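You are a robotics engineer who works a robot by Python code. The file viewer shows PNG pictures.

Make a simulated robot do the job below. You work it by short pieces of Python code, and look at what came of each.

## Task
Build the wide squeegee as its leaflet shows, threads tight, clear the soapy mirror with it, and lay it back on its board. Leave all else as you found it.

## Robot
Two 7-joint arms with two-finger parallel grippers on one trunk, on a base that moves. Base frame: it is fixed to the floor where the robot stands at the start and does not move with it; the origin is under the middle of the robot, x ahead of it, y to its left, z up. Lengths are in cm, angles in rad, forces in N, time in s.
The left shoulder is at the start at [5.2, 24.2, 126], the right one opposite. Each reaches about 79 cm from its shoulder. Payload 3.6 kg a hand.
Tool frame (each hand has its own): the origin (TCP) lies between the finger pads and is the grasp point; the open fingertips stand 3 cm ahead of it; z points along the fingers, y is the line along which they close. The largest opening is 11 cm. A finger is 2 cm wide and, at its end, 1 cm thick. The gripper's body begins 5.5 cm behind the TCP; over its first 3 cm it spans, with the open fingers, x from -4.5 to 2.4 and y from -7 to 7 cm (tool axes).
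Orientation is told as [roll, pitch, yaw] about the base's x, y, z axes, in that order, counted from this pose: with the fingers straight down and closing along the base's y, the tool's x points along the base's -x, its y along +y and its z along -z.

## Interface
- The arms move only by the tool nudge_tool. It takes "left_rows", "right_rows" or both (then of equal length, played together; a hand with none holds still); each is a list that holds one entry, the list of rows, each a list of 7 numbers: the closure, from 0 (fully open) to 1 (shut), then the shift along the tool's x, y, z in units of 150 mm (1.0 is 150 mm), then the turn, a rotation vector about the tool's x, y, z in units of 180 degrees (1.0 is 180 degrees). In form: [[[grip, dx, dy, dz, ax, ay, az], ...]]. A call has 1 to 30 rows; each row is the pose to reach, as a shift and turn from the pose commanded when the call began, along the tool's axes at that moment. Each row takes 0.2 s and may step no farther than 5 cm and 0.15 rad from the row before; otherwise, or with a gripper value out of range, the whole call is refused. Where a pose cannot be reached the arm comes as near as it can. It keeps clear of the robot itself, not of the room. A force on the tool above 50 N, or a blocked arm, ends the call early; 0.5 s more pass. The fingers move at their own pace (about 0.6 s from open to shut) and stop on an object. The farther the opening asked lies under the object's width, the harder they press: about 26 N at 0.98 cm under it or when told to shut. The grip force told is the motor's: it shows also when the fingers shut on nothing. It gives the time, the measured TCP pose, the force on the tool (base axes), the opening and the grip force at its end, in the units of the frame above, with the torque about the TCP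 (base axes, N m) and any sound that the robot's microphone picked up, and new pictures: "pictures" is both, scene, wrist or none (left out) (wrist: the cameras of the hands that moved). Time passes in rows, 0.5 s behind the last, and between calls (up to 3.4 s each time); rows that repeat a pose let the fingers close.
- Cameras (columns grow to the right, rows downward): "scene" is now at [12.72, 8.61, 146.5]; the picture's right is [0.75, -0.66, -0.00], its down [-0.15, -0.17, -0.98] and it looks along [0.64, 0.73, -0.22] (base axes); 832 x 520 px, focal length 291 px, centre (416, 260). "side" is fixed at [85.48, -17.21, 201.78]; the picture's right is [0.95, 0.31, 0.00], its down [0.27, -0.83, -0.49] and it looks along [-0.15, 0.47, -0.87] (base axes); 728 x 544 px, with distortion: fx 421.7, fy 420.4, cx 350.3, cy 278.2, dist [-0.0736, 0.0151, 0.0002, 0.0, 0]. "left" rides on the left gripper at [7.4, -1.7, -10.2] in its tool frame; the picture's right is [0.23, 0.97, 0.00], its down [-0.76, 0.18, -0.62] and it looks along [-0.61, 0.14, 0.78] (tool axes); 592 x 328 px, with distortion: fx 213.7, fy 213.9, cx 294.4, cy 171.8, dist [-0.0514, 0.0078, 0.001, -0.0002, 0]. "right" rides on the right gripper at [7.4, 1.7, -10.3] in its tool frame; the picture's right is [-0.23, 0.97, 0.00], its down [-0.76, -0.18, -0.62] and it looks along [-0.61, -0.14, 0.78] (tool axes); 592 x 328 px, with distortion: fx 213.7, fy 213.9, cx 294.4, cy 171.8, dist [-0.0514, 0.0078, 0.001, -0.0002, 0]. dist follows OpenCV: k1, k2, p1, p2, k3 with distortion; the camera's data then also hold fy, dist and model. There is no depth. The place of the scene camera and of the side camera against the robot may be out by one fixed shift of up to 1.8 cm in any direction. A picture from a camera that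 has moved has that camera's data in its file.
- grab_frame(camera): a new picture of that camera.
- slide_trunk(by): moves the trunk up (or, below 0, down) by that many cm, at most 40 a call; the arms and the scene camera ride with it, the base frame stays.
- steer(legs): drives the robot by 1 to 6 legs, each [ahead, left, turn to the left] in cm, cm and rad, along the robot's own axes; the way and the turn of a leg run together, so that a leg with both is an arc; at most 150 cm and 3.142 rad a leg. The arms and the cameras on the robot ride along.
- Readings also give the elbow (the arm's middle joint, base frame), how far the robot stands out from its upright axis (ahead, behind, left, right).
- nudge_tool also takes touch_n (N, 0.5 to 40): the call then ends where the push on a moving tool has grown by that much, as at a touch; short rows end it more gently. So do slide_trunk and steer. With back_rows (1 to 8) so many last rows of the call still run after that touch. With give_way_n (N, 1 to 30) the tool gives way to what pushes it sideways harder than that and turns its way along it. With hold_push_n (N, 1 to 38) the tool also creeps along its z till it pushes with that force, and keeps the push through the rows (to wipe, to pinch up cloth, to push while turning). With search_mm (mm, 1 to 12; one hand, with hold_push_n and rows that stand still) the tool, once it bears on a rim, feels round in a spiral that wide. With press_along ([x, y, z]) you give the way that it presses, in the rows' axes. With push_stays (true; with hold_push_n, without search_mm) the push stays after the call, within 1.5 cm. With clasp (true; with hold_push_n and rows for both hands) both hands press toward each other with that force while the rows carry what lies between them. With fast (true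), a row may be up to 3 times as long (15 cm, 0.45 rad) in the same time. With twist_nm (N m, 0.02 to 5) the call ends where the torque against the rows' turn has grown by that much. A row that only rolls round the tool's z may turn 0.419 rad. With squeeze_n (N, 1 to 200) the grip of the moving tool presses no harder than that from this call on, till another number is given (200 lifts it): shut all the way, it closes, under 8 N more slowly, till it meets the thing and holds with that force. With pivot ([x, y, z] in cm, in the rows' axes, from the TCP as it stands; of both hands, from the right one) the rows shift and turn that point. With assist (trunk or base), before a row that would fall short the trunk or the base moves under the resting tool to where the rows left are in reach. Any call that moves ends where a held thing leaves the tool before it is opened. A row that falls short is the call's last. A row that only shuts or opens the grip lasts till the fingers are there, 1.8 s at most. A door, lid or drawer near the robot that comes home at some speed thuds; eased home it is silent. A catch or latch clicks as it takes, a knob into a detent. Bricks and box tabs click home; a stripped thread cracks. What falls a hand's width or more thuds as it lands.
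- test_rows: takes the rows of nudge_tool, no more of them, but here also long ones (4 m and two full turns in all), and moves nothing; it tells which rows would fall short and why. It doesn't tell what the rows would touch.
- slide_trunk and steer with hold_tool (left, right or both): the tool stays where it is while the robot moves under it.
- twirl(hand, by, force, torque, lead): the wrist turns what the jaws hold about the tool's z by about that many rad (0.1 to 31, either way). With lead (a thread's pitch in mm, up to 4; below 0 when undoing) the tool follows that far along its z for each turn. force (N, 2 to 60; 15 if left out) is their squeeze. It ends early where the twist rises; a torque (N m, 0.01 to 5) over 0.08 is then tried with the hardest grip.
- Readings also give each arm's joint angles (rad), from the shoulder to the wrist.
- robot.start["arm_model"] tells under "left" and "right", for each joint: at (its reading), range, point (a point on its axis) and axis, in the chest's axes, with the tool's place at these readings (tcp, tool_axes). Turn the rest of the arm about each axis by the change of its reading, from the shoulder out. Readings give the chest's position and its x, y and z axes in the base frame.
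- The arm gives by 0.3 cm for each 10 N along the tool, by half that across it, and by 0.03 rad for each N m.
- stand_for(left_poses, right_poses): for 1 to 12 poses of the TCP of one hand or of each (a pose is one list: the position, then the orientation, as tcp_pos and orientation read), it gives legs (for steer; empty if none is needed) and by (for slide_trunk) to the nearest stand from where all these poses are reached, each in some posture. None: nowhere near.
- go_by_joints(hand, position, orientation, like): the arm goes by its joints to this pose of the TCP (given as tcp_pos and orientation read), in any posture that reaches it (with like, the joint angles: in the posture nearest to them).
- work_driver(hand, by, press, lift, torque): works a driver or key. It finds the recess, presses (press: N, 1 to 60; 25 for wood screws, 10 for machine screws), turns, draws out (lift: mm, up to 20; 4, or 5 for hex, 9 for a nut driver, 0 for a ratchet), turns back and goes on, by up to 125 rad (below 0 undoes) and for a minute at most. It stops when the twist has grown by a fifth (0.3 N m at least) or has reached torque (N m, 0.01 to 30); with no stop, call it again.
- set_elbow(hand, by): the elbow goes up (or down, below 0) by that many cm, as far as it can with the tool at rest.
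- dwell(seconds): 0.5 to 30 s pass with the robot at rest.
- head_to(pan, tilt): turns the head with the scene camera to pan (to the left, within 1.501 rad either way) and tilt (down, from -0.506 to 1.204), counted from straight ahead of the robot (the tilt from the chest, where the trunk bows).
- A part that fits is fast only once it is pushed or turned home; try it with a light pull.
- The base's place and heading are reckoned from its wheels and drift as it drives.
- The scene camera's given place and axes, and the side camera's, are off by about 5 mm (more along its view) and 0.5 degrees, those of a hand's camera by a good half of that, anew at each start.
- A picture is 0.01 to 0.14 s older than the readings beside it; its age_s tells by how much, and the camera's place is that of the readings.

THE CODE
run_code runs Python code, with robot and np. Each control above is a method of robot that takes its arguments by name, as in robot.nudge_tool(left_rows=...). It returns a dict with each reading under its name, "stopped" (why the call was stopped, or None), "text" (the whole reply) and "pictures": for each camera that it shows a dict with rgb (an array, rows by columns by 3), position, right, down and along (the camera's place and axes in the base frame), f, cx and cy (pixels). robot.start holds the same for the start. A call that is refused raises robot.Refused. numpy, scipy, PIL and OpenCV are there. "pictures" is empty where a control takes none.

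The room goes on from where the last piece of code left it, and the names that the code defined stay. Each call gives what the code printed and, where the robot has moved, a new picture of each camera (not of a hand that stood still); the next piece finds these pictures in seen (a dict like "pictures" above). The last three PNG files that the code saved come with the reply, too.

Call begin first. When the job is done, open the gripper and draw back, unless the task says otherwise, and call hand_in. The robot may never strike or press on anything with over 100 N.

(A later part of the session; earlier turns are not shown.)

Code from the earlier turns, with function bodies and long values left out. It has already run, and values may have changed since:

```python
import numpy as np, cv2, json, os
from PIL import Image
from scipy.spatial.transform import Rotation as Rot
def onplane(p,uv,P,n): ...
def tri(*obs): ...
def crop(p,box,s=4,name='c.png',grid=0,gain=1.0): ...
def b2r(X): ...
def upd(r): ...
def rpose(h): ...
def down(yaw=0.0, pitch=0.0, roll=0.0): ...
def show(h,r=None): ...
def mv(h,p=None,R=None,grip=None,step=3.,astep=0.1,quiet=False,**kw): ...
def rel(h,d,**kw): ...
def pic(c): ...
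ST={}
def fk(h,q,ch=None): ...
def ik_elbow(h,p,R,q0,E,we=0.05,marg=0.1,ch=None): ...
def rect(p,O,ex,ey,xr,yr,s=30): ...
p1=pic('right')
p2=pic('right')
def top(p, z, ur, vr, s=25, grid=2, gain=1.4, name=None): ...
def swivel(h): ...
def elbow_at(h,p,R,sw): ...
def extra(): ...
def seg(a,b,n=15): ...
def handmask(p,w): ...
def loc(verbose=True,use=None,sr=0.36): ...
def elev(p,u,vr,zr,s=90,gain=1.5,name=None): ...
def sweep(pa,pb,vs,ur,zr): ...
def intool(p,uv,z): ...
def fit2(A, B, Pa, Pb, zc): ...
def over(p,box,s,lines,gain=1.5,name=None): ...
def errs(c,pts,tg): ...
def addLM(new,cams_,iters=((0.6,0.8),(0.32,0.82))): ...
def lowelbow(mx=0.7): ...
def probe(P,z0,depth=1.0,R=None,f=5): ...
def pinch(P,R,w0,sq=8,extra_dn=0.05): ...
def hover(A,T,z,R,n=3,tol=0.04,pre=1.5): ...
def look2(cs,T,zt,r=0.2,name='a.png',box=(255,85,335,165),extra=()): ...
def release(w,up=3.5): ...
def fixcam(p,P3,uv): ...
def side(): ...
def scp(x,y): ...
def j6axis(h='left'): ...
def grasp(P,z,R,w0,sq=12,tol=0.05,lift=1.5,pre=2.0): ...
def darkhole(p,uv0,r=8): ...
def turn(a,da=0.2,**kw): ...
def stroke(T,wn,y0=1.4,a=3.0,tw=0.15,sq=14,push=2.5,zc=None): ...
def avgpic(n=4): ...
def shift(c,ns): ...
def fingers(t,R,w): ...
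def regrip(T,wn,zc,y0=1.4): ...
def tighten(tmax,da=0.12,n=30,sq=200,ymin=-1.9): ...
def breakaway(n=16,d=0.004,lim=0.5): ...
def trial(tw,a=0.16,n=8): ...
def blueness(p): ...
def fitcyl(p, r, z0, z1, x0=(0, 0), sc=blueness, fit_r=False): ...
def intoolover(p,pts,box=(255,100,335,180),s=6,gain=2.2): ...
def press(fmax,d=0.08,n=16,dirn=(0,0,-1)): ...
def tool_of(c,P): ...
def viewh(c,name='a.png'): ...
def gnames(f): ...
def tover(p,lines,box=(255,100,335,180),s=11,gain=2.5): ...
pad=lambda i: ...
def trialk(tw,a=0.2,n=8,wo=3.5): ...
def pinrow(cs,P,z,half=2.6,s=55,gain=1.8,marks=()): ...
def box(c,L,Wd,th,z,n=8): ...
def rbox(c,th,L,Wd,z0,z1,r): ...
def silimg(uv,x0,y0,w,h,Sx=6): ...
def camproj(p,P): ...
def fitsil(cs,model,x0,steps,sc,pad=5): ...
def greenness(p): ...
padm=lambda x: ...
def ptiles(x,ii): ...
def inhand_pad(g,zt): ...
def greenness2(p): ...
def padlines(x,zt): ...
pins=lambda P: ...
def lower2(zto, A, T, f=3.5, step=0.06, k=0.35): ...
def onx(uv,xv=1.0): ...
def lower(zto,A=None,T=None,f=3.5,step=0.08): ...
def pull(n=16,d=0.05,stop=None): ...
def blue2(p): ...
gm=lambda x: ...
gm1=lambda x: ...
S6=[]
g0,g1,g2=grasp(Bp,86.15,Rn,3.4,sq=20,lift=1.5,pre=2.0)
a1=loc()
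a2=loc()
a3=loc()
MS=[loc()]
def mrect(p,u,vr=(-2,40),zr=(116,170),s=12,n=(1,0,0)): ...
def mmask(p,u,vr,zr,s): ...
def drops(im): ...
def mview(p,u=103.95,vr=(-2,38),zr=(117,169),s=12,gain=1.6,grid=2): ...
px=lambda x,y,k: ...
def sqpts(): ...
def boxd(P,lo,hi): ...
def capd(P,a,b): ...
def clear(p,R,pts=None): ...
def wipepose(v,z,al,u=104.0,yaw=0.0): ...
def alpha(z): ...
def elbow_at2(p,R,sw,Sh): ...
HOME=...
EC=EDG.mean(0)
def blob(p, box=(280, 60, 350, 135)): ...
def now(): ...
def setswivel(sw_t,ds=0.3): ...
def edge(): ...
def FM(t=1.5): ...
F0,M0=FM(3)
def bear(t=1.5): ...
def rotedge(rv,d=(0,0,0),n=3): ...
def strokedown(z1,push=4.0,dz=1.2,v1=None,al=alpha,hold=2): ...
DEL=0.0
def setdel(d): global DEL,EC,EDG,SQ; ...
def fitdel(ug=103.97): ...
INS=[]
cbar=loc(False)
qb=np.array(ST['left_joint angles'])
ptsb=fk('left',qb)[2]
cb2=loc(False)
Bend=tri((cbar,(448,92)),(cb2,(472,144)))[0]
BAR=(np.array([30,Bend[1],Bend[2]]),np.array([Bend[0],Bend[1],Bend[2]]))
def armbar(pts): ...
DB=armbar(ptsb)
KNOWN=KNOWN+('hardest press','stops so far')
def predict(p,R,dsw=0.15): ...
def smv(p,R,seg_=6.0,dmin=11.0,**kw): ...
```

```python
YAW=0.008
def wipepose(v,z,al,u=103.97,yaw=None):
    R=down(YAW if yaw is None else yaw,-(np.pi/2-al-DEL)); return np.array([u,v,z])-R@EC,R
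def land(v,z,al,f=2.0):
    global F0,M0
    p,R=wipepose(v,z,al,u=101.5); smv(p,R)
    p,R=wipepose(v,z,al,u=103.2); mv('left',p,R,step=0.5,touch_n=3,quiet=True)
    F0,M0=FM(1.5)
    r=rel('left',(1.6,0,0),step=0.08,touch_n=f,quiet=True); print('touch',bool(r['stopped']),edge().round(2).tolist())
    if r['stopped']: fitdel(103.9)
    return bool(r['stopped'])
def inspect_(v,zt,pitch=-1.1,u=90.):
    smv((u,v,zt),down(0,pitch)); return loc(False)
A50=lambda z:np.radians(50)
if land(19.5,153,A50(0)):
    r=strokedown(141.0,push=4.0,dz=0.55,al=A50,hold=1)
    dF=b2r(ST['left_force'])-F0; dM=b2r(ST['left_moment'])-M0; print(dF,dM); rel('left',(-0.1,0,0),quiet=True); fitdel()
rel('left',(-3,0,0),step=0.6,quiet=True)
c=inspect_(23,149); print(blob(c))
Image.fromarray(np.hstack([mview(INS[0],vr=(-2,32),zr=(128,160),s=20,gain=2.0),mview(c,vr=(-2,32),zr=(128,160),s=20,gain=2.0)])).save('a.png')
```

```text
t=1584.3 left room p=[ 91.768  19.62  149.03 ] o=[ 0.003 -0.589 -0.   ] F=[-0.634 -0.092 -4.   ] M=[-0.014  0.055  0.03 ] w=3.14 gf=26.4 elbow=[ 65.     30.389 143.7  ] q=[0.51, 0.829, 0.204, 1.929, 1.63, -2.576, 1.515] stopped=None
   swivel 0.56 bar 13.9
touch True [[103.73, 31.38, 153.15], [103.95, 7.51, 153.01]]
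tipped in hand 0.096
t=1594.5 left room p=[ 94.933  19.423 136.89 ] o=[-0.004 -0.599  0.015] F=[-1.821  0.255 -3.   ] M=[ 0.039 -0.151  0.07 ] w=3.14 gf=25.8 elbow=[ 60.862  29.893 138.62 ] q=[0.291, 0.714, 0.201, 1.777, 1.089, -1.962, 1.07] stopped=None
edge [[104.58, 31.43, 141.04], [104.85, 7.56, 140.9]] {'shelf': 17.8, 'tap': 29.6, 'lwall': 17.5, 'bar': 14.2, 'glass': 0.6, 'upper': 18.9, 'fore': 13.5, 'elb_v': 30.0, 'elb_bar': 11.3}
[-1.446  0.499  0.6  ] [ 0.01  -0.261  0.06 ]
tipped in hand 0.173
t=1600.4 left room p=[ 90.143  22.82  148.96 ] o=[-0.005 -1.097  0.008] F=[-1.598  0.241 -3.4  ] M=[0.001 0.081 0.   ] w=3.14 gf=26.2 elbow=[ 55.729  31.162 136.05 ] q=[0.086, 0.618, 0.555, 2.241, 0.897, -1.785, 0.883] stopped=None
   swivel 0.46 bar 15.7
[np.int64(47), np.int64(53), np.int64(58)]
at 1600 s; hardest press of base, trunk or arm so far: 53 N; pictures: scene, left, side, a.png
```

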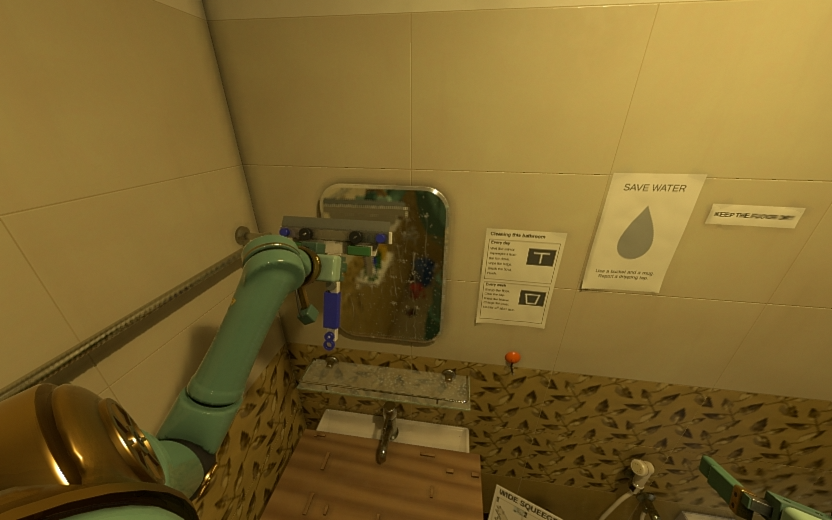

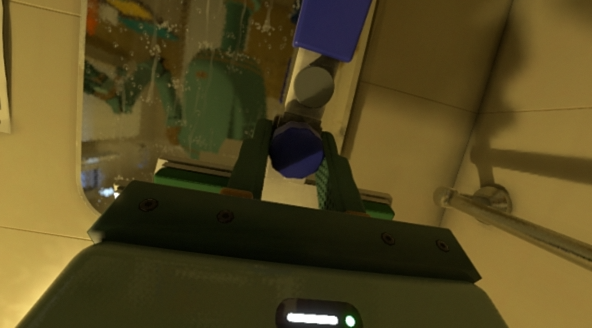

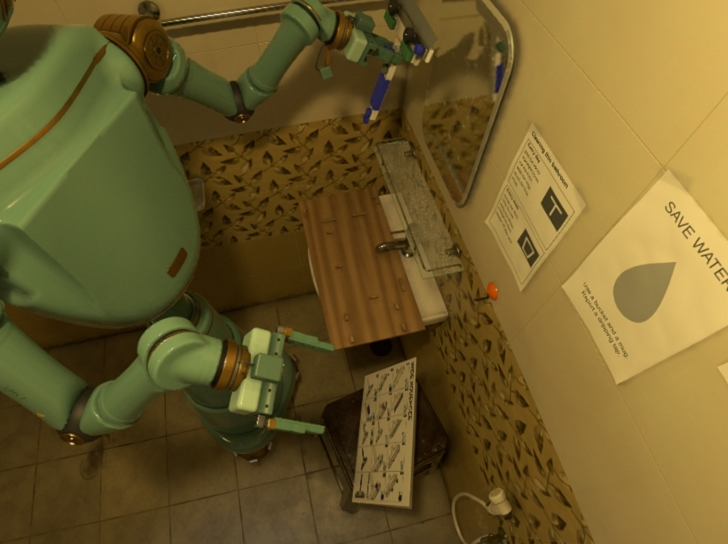

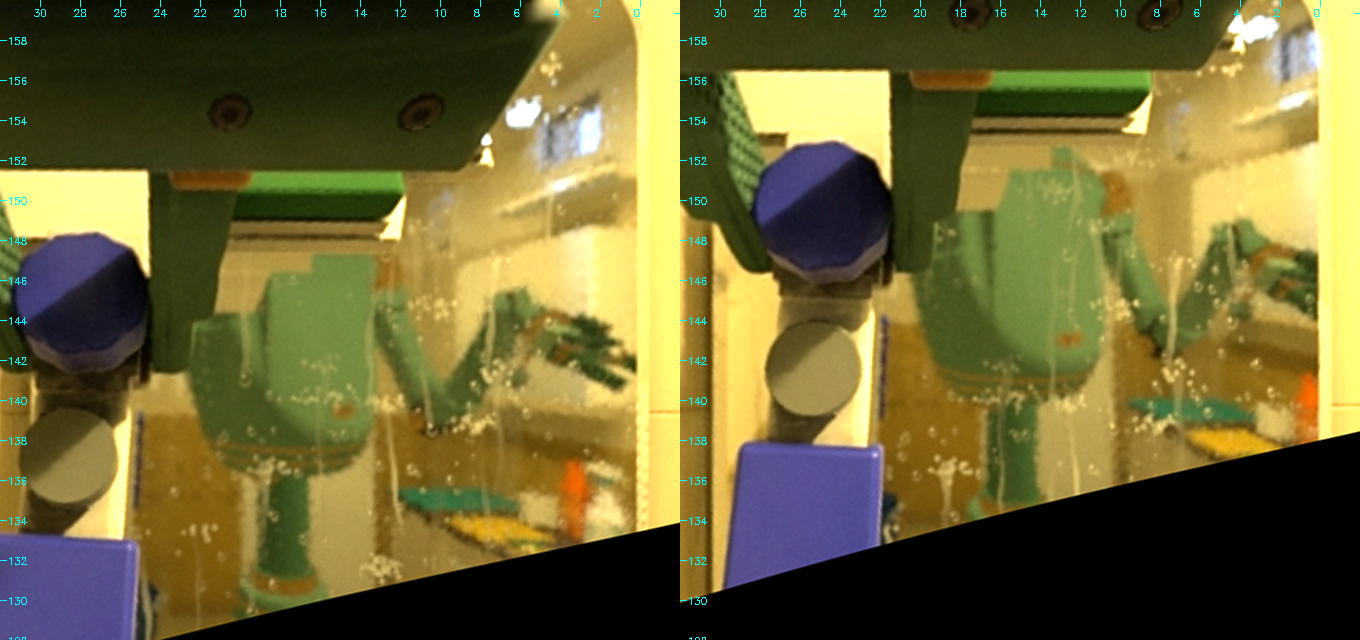

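```python
def mosaic(cs,z,ur,vr,s):
    acc=None
    for p in cs:
        im=rect(p,(0,0,z),(0,-1,0),(1,0,0),(-vr[1],-vr[0]),ur,s).astype(float)
        q=dict(p); q['rgb']=np.repeat((np.asarray(handmask(p,p.get('w',11)))*255).astype(np.uint8)[...,None],3,2)
        m=rect(q,(0,0,z),(0,-1,0),(1,0,0),(-vr[1],-vr[0]),ur,s)[...,0]>250
        U,V=np.meshgrid(np.linspace(ur[1],ur[0],im.shape[0]),np.linspace(vr[1],vr[0],im.shape[1]),indexing='ij')
        o=p['position']; w=m*((o[2]-z)/np.sqrt((U-o[0])**2+(V-o[1])**2+(o[2]-z)**2))
        if acc is None: acc=im*m[...,None]; W_=w
        else: k=w>W_; acc[k]=im[k]; W_=np.maximum(W_,w)
    return acc
upd(robot.head_to(pan=0.55,tilt=1.05)); sc=pic('scene'); sd=side()
Image.fromarray(np.vstack([top(sc,82.72,(55,97),(-22,46),s=18,grid=4,gain=1.8),top(sd,82.72,(55,97),(-22,46),s=18,grid=4,gain=1.8)])).save('a.png')
Image.fromarray(np.clip(mosaic(S6[4:]+[g2],82.72,(58,86),(-20,20),30)*2,0,255).astype(np.uint8)).save('b.png')
```

```text
at 1602 s; hardest press of base, trunk or arm so far: 53 N; pictures: scene, side, a.png, b.png
```

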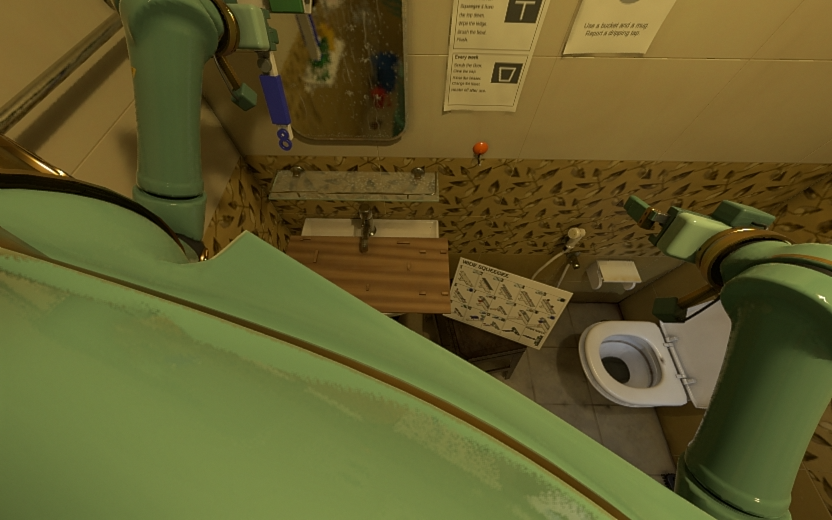

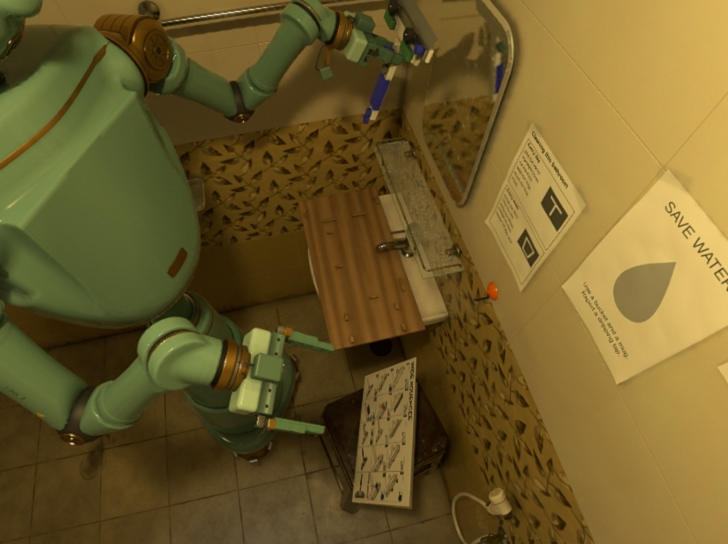

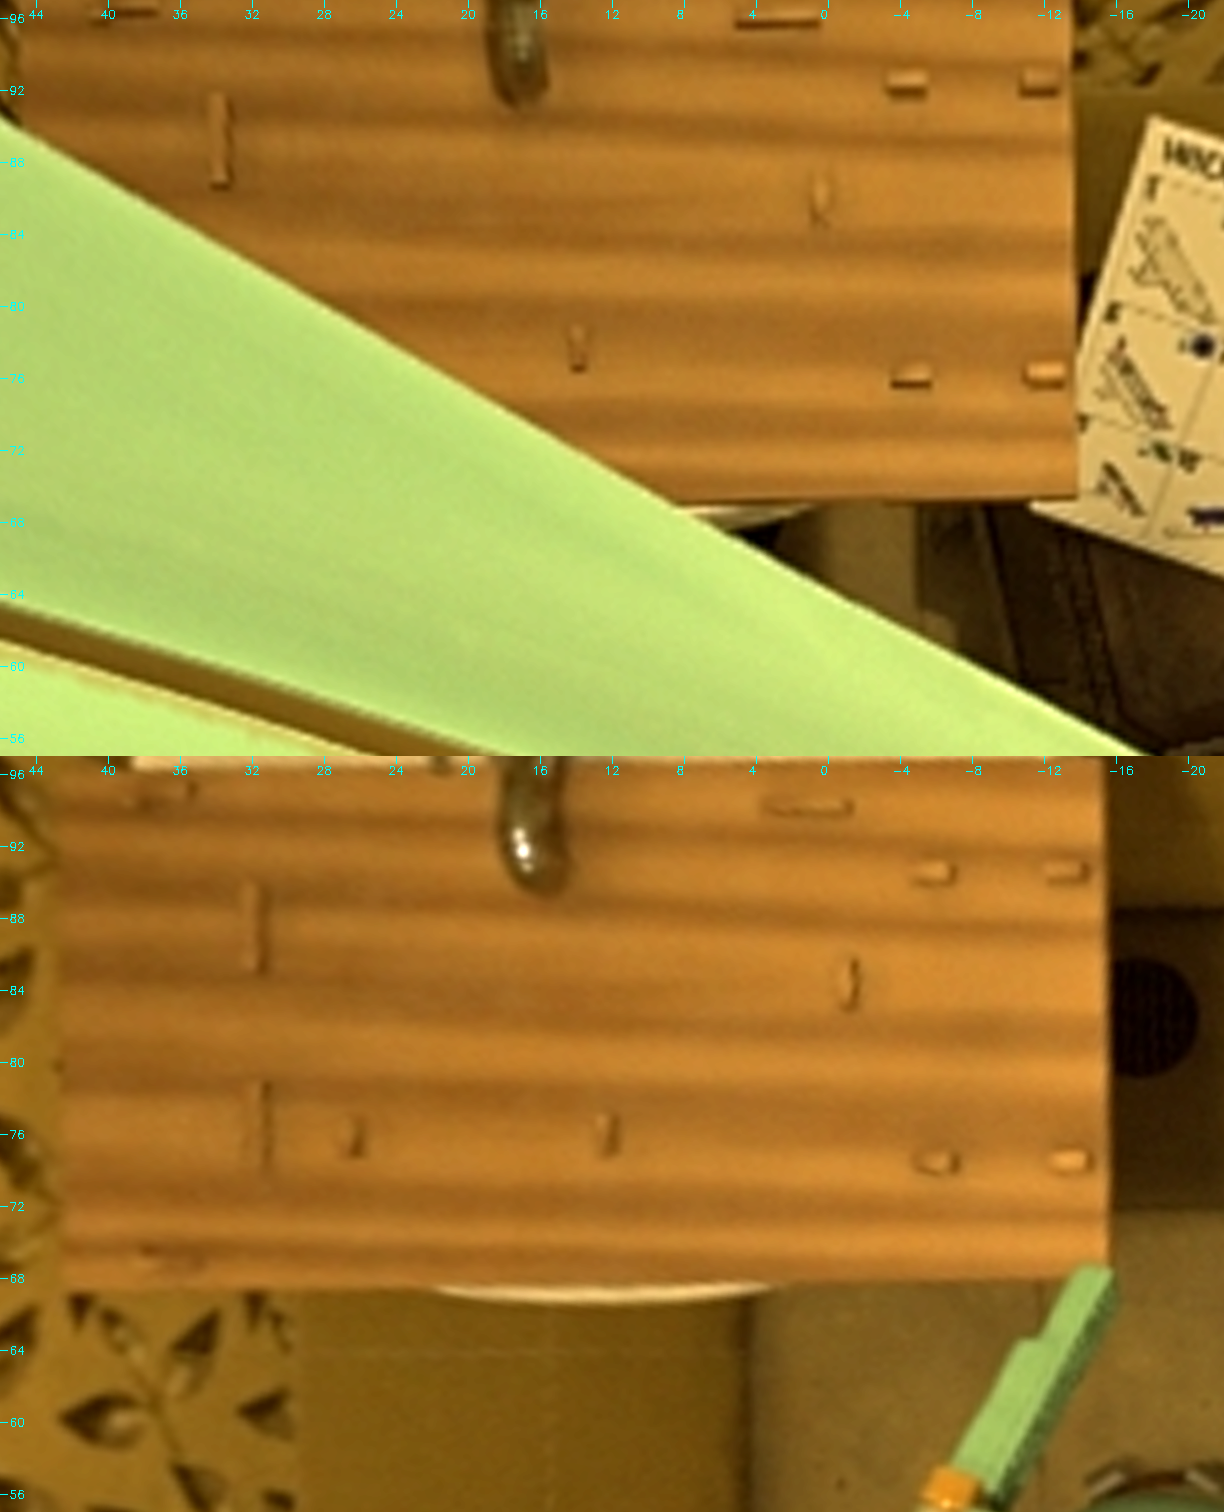

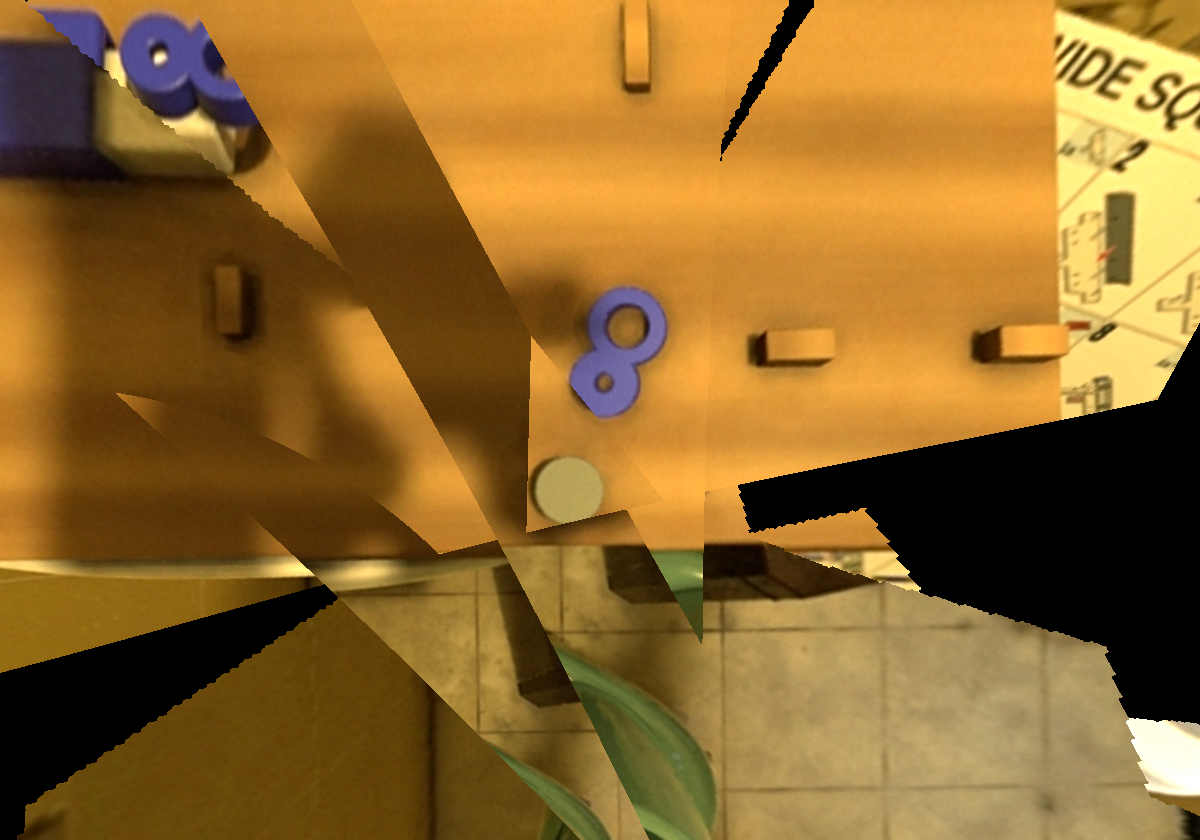

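```python
print(ST['text'])
print(robot.start['arm_model']['left'])
print(ST.keys())
ps=pic('scene'); pd=side(); pl=pic('left')
Image.fromarray(ps['rgb']).resize((1248,780),Image.LANCZOS).save('a.png')
Image.fromarray(pd['rgb']).resize((1092,816),Image.LANCZOS).save('b.png')
Image.fromarray(np.clip(pl['rgb']*1.3,0,255).astype(np.uint8)).resize((1184,656),Image.LANCZOS).save('c.png')
```

```text
t: 1601.8
left_tcp_pos: [66.25, 65.25, 148.94]
left_orientation: [-0.003, -1.097, 0.537]
left_force: [-0.1, 0.3, -3.3]
left_moment: [-0.07, 0.06, 0.01]
left_gripper_width: 3.14
left_finger_force: 26.0
left_joint angles: [0.086, 0.618, 0.555, 2.241, 0.895, -1.785, 0.883]
left_elbow: [32.33, 55.06, 136.05]
right_tcp_pos: [74.1, -3.98, 140.06]
right_orientation: [0.075, -1.03, 0.154]
right_force: [-0.4, 0.3, 0.9]
right_moment: [0.02, 0.03, -0.02]
right_gripper_width: 10.99
right_finger_force: 0.1
right_joint angles: [0.239, 0.222, -0.302, 2.243, 0.614, -1.634, 0.759]
right_elbow: [38.77, -18.73, 131.1]
trunk travel left (down, up): [-71.5, 4.8]
robot x, y, heading: [26.6, 11.19, 0.007]
stands out: [51.6, 28.2, 57.2, 36.4]
chest position: [26.64, 11.55, 160.18]
chest axes: [[0.9999, 0.0108, -0.0012], [-0.0108, 0.9999, -0.0004], [0.0012, 0.0004, 1.0]]
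head pan, tilt: [0.552, 1.049]
hardest press of base, trunk or arm so far: 53 N
stops so far: 1
{'at': [2.29458, 0.05323, 1.45543, 0.76219, -0.14975, 2.8599, 1.03027], 'range': [[-1.15192, 2.96706], [-0.40143, 2.56563], [-2.56563, 2.56563], [0.03491, 2.51327], [-2.86234, 2.86234], [-2.86234, 2.86234], [-3.00197, 3.00197]], 'point': [[1.93, 17.36, 0.02], [1.93, 24.16, 0.02], [8.93, 24.66, 6.22], [24.93, 28.71, 20.82], [30.93, 33.39, 26.78], [39.96, 47.56, 36.84], [40.45, 47.56, 31.37]], 'axis': [[0.0, -1.0, -0.0001], [-0.6626, -0.0001, 0.749], [-0.7479, -0.0532, -0.6617], [-0.6536, -0.1149, 0.7481], [-0.4611, -0.7233, -0.514], [-0.7127, -0.5482, 0.4377], [-0.0897, -0.0006, 0.996]], 'slides': [False, False, False, False, False, False, False], 'tcp': [41.66, 47.57, 17.92], 'tool_axes': [[-0.9856, -0.1439, -0.0889], [-0.1434, 0.9896, -0.0123], [0.0897, 0.0006, -0.996]]}
dict_keys(['stopped', 'text', 't', 'left_tcp_pos', 'left_orientation', 'left_force', 'left_moment', 'left_gripper_width', 'left_finger_force', 'left_joint angles', 'left_elbow', 'right_tcp_pos', 'right_orientation', 'right_force', 'right_moment', 'right_gripper_width', 'right_finger_force', 'right_joint angles', 'right_elbow', 'trunk travel left (down, up)', 'robot x, y, heading', 'stands out', 'chest position', 'chest axes', 'head pan, tilt', "left joints allow a turn about the tool's z of", "right joints allow a turn about the tool's z of", 'left_mean force', 'right_mean force', 'stopped in row 11 (left hand)', 'stopped in row 5 (left hand)', 'stopped in row 8 (left hand)', 'stopped in row 12 (left hand)', 'stopped in row 17 (left hand)', 'stopped in row 4 (left hand)', 'left hand out of reach, approached as far as the arm can', 'stopped in row 3 (left hand)', 'stopped in row 13 (left hand)', 'stopped in row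 2 (left hand)', 'stopped in row 22 (left hand)', 'heard', 'stopped in row 28 (left hand)', 'stopped in row 9 (left hand)', 'stopped in row 15 (left hand)', 'stopped in row 20 (left hand)', 'stopped in row 14 (left hand)', 'the left forearm leant on something, up to 53 N', 'hardest press of base, trunk or arm so far', 'stops so far'])
at 1602 s; hardest press of base, trunk or arm so far: 53 N; pictures: a.png, b.png, c.png
```

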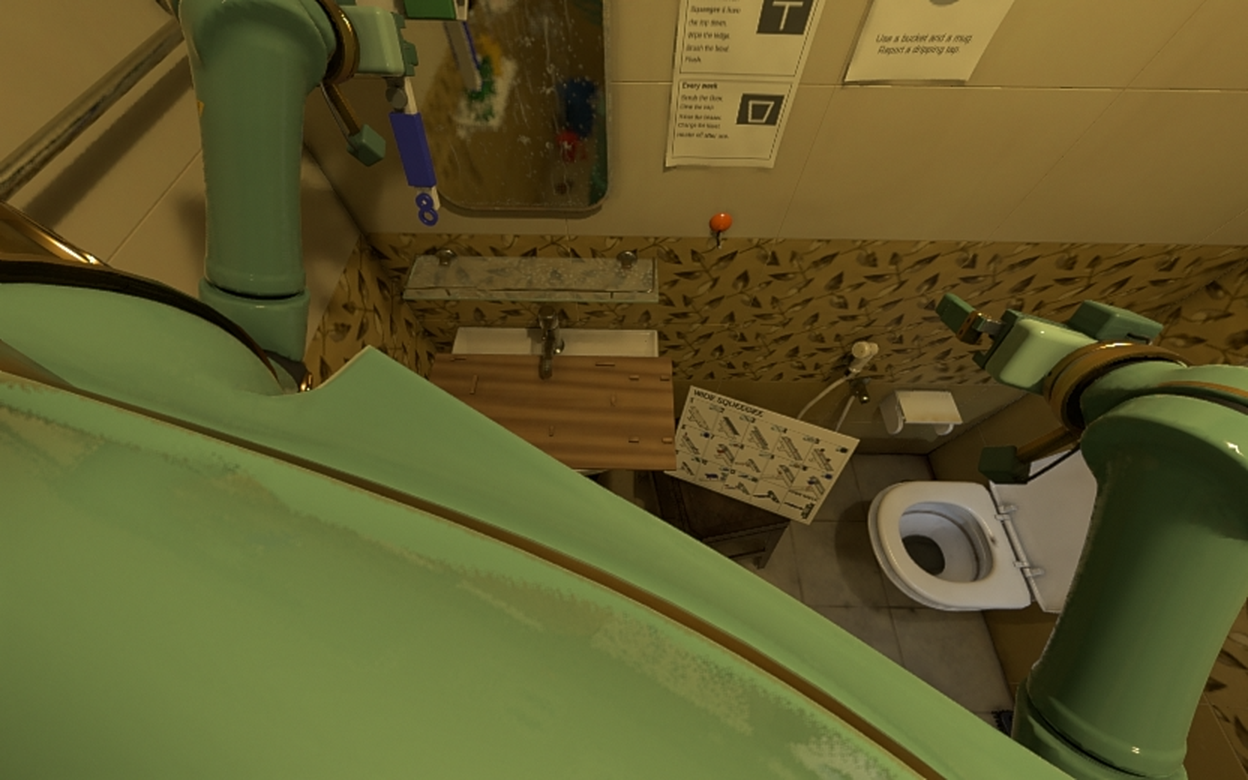

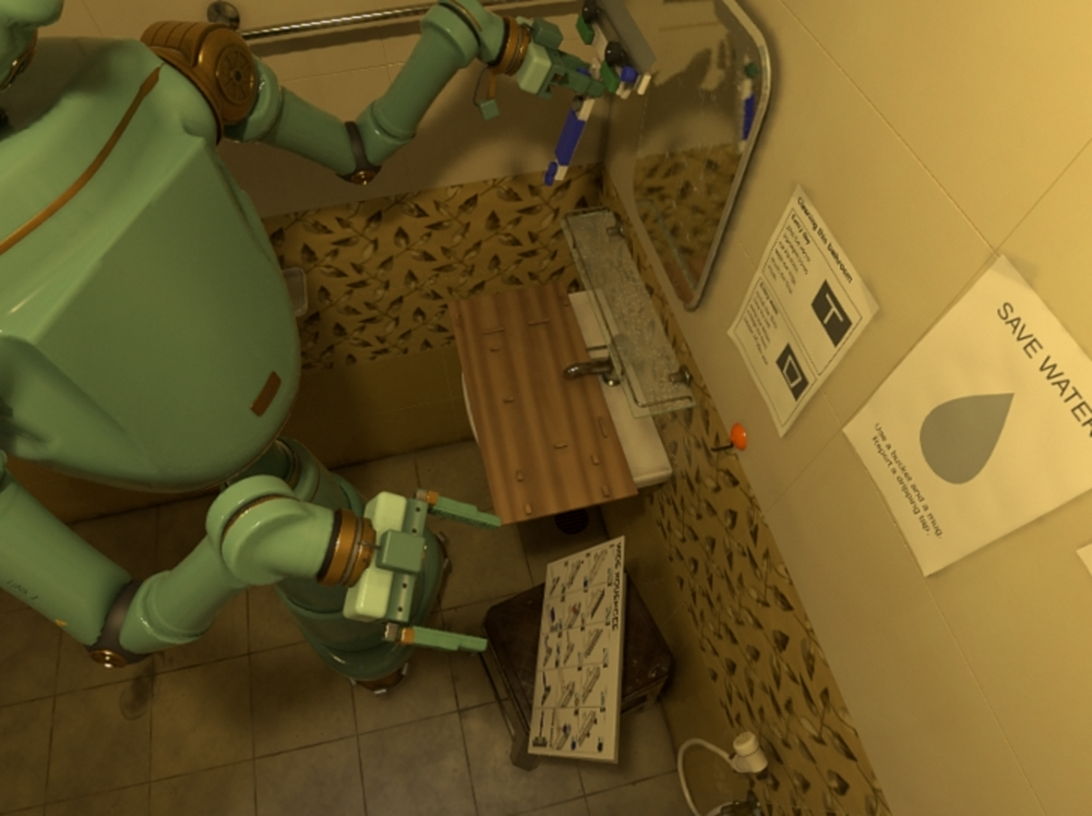

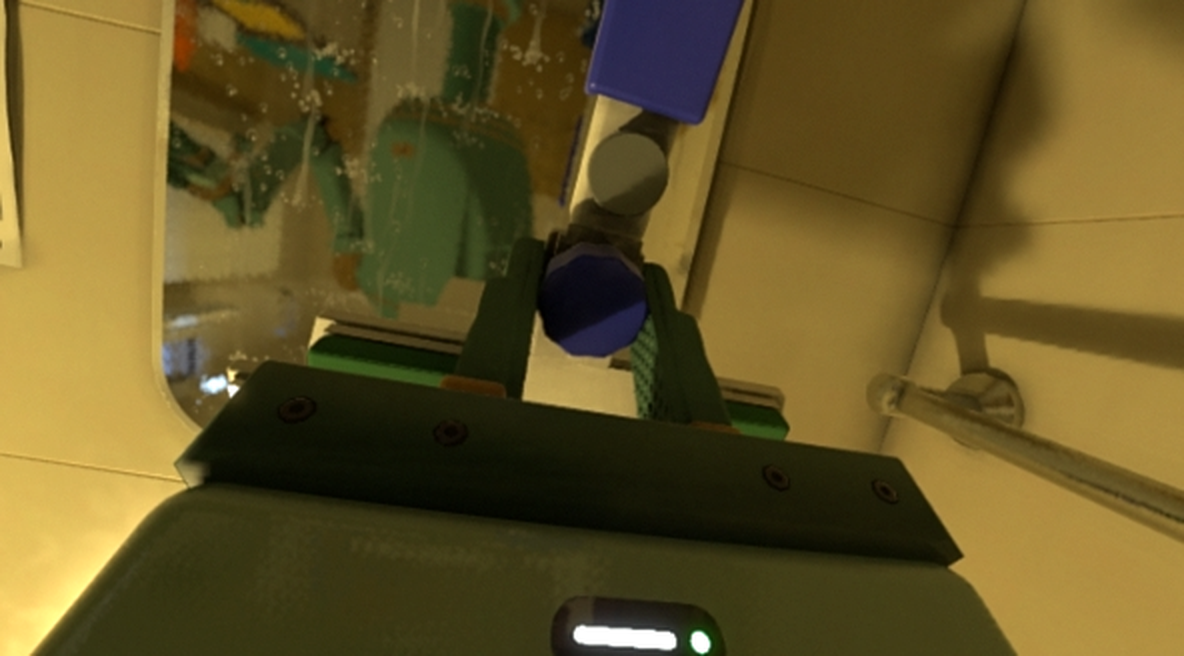

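```python
L=[]
for k,v in list(globals().items()):
    if isinstance(v,dict) and 'rgb' in v: L.append((k,v['rgb'].shape[:2],np.round(v['position'],0).tolist()))
    elif isinstance(v,(list,tuple)) and len(v) and isinstance(v[0],dict) and 'rgb' in v[0]: L.append((k+'[%d]'%len(v),v[0]['rgb'].shape[:2],np.round(v[0]['position'],0).tolist()))
for l in L: print(l)
import os; print([f for f in os.listdir('.') if f.endswith('png')])
```

```text
('sc', (520, 832), [37.0, -4.0, 172.0])
('sd', (544, 728), [64.0, -59.0, 201.0])
('a', (328, 592), [83.0, 22.0, 98.0])
('b', (328, 592), [83.0, 22.0, 98.0])
('s0', (520, 832), [13.0, 9.0, 146.0])
('sL', (520, 832), [8.0, 10.0, 141.0])
('sM', (520, 832), [16.0, 3.0, 149.0])
('sdr', (544, 728), [65.0, -58.0, 202.0])
('q', (328, 592), [77.0, 20.0, 154.0])
('c', (328, 592), [78.0, 21.0, 147.0])
('p1', (328, 592), [56.0, -29.0, 76.0])
('p2', (328, 592), [53.0, -28.0, 65.0])
('ps', (520, 832), [37.0, -4.0, 172.0])
('SV[3]', (328, 592), [71.0, -5.0, 114.0])
('S[4]', (328, 592), [74.0, 28.0, 103.0])
('T[8]', (328, 592), [70.0, 6.0, 105.0])
('CAL[26]', (328, 592), [70.0, 16.0, 105.0])
('cams[26]', (328, 592), [70.0, 16.0, 105.0])
('pc', (328, 592), [78.0, 10.0, 98.0])
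('pa', (328, 592), [68.0, 15.0, 97.0])
('pb', (328, 592), [68.0, 15.0, 96.0])
('t2', (328, 592), [72.0, -5.0, 103.0])
('scn', (520, 832), [41.0, -3.0, 147.0])
('sdn', (544, 728), [65.0, -58.0, 202.0])
('l1', (328, 592), [51.0, -12.0, 89.0])
('g0', (328, 592), [83.0, 22.0, 96.0])
('g1', (328, 592), [83.0, 22.0, 96.0])
('g2', (328, 592), [64.0, 7.0, 98.0])
('cb', (328, 592), [89.0, 26.0, 97.0])
('w1a', (328, 592), [64.0, 11.0, 99.0])
('c1', (328, 592), [80.0, 33.0, 100.0])
('c2', (328, 592), [80.0, 33.0, 99.0])
('c3', (328, 592), [80.0, 33.0, 98.0])
('c4', (328, 592), [83.0, 22.0, 101.0])
('w2a', (328, 592), [78.0, 23.0, 100.0])
('SIDE', (544, 728), [64.0, -59.0, 201.0])
('SCN', (520, 832), [40.0, -5.0, 146.0])
('n1', (328, 592), [62.0, -4.0, 101.0])
('cc', (328, 592), [80.0, 33.0, 99.0])
('ca', (328, 592), [89.0, 26.0, 97.0])
('k2', (328, 592), [72.0, 24.0, 101.0])
('gk', (328, 592), [70.0, 5.0, 100.0])
('c0', (328, 592), [80.0, 31.0, 97.0])
('allc[56]', (328, 592), [70.0, 16.0, 105.0])
('g', (328, 592), [72.0, -4.0, 98.0])
('S2[3]', (328, 592), [74.0, 27.0, 101.0])
('S3[4]', (328, 592), [79.0, 36.0, 102.0])
('h0', (328, 592), [71.0, 14.0, 100.0])
('h1', (328, 592), [72.0, 14.0, 97.0])
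('S4[9]', (328, 592), [72.0, 23.0, 102.0])
('sel[7]', (328, 592), [72.0, 23.0, 102.0])
('S5[6]', (328, 592), [84.0, 24.0, 101.0])
('S6[7]', (328, 592), [80.0, 28.0, 101.0])
('S7[4]', (328, 592), [78.0, 14.0, 101.0])
('S8[3]', (328, 592), [78.0, 27.0, 101.0])
('a1', (328, 592), [79.0, 33.0, 109.0])
('a2', (328, 592), [78.0, 24.0, 107.0])
('a3', (328, 592), [62.0, 22.0, 99.0])
('m1', (520, 832), [43.0, -4.0, 155.0])
('MS[6]', (328, 592), [76.0, 21.0, 129.0])
('SH[3]', (328, 592), [77.0, 12.0, 134.0])
('BL[5]', (328, 592), [64.0, 32.0, 96.0])
('m2', (520, 832), [41.0, -2.0, 178.0])
('INS[1]', (328, 592), [78.0, 24.0, 142.0])
('cbar', (328, 592), [78.0, 25.0, 159.0])
('cb2', (328, 592), [77.0, 20.0, 154.0])
('pd', (544, 728), [64.0, -59.0, 201.0])
('pl', (328, 592), [78.0, 21.0, 147.0])
['a.png', 'c.png', 'b.png']
at 1602 s; hardest press of base, trunk or arm so far: 53 N; pictures: none, as the robot has not moved
```

```python
def big(p,s=2,g=1.3): return cv2.resize(np.clip(p['rgb']*float(g),0,255).astype(np.uint8),None,fx=s,fy=s,interpolation=cv2.INTER_CUBIC)
Image.fromarray(np.vstack([big(p1,2.5,1.1),big(p2,2.5,1.1)])).save('a.png')
Image.fromarray(np.vstack([big(a1,2.5,1.6),big(a2,2.5,1.6)])).save('b.png')
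Image.fromarray(np.vstack([big(a3,2.5,1.6),big(HOME['pic'],2.5,1.6)])).save('c.png')
```

```text
at 1602 s; hardest press of base, trunk or arm so far: 53 N; pictures: a.png, b.png, c.png
```

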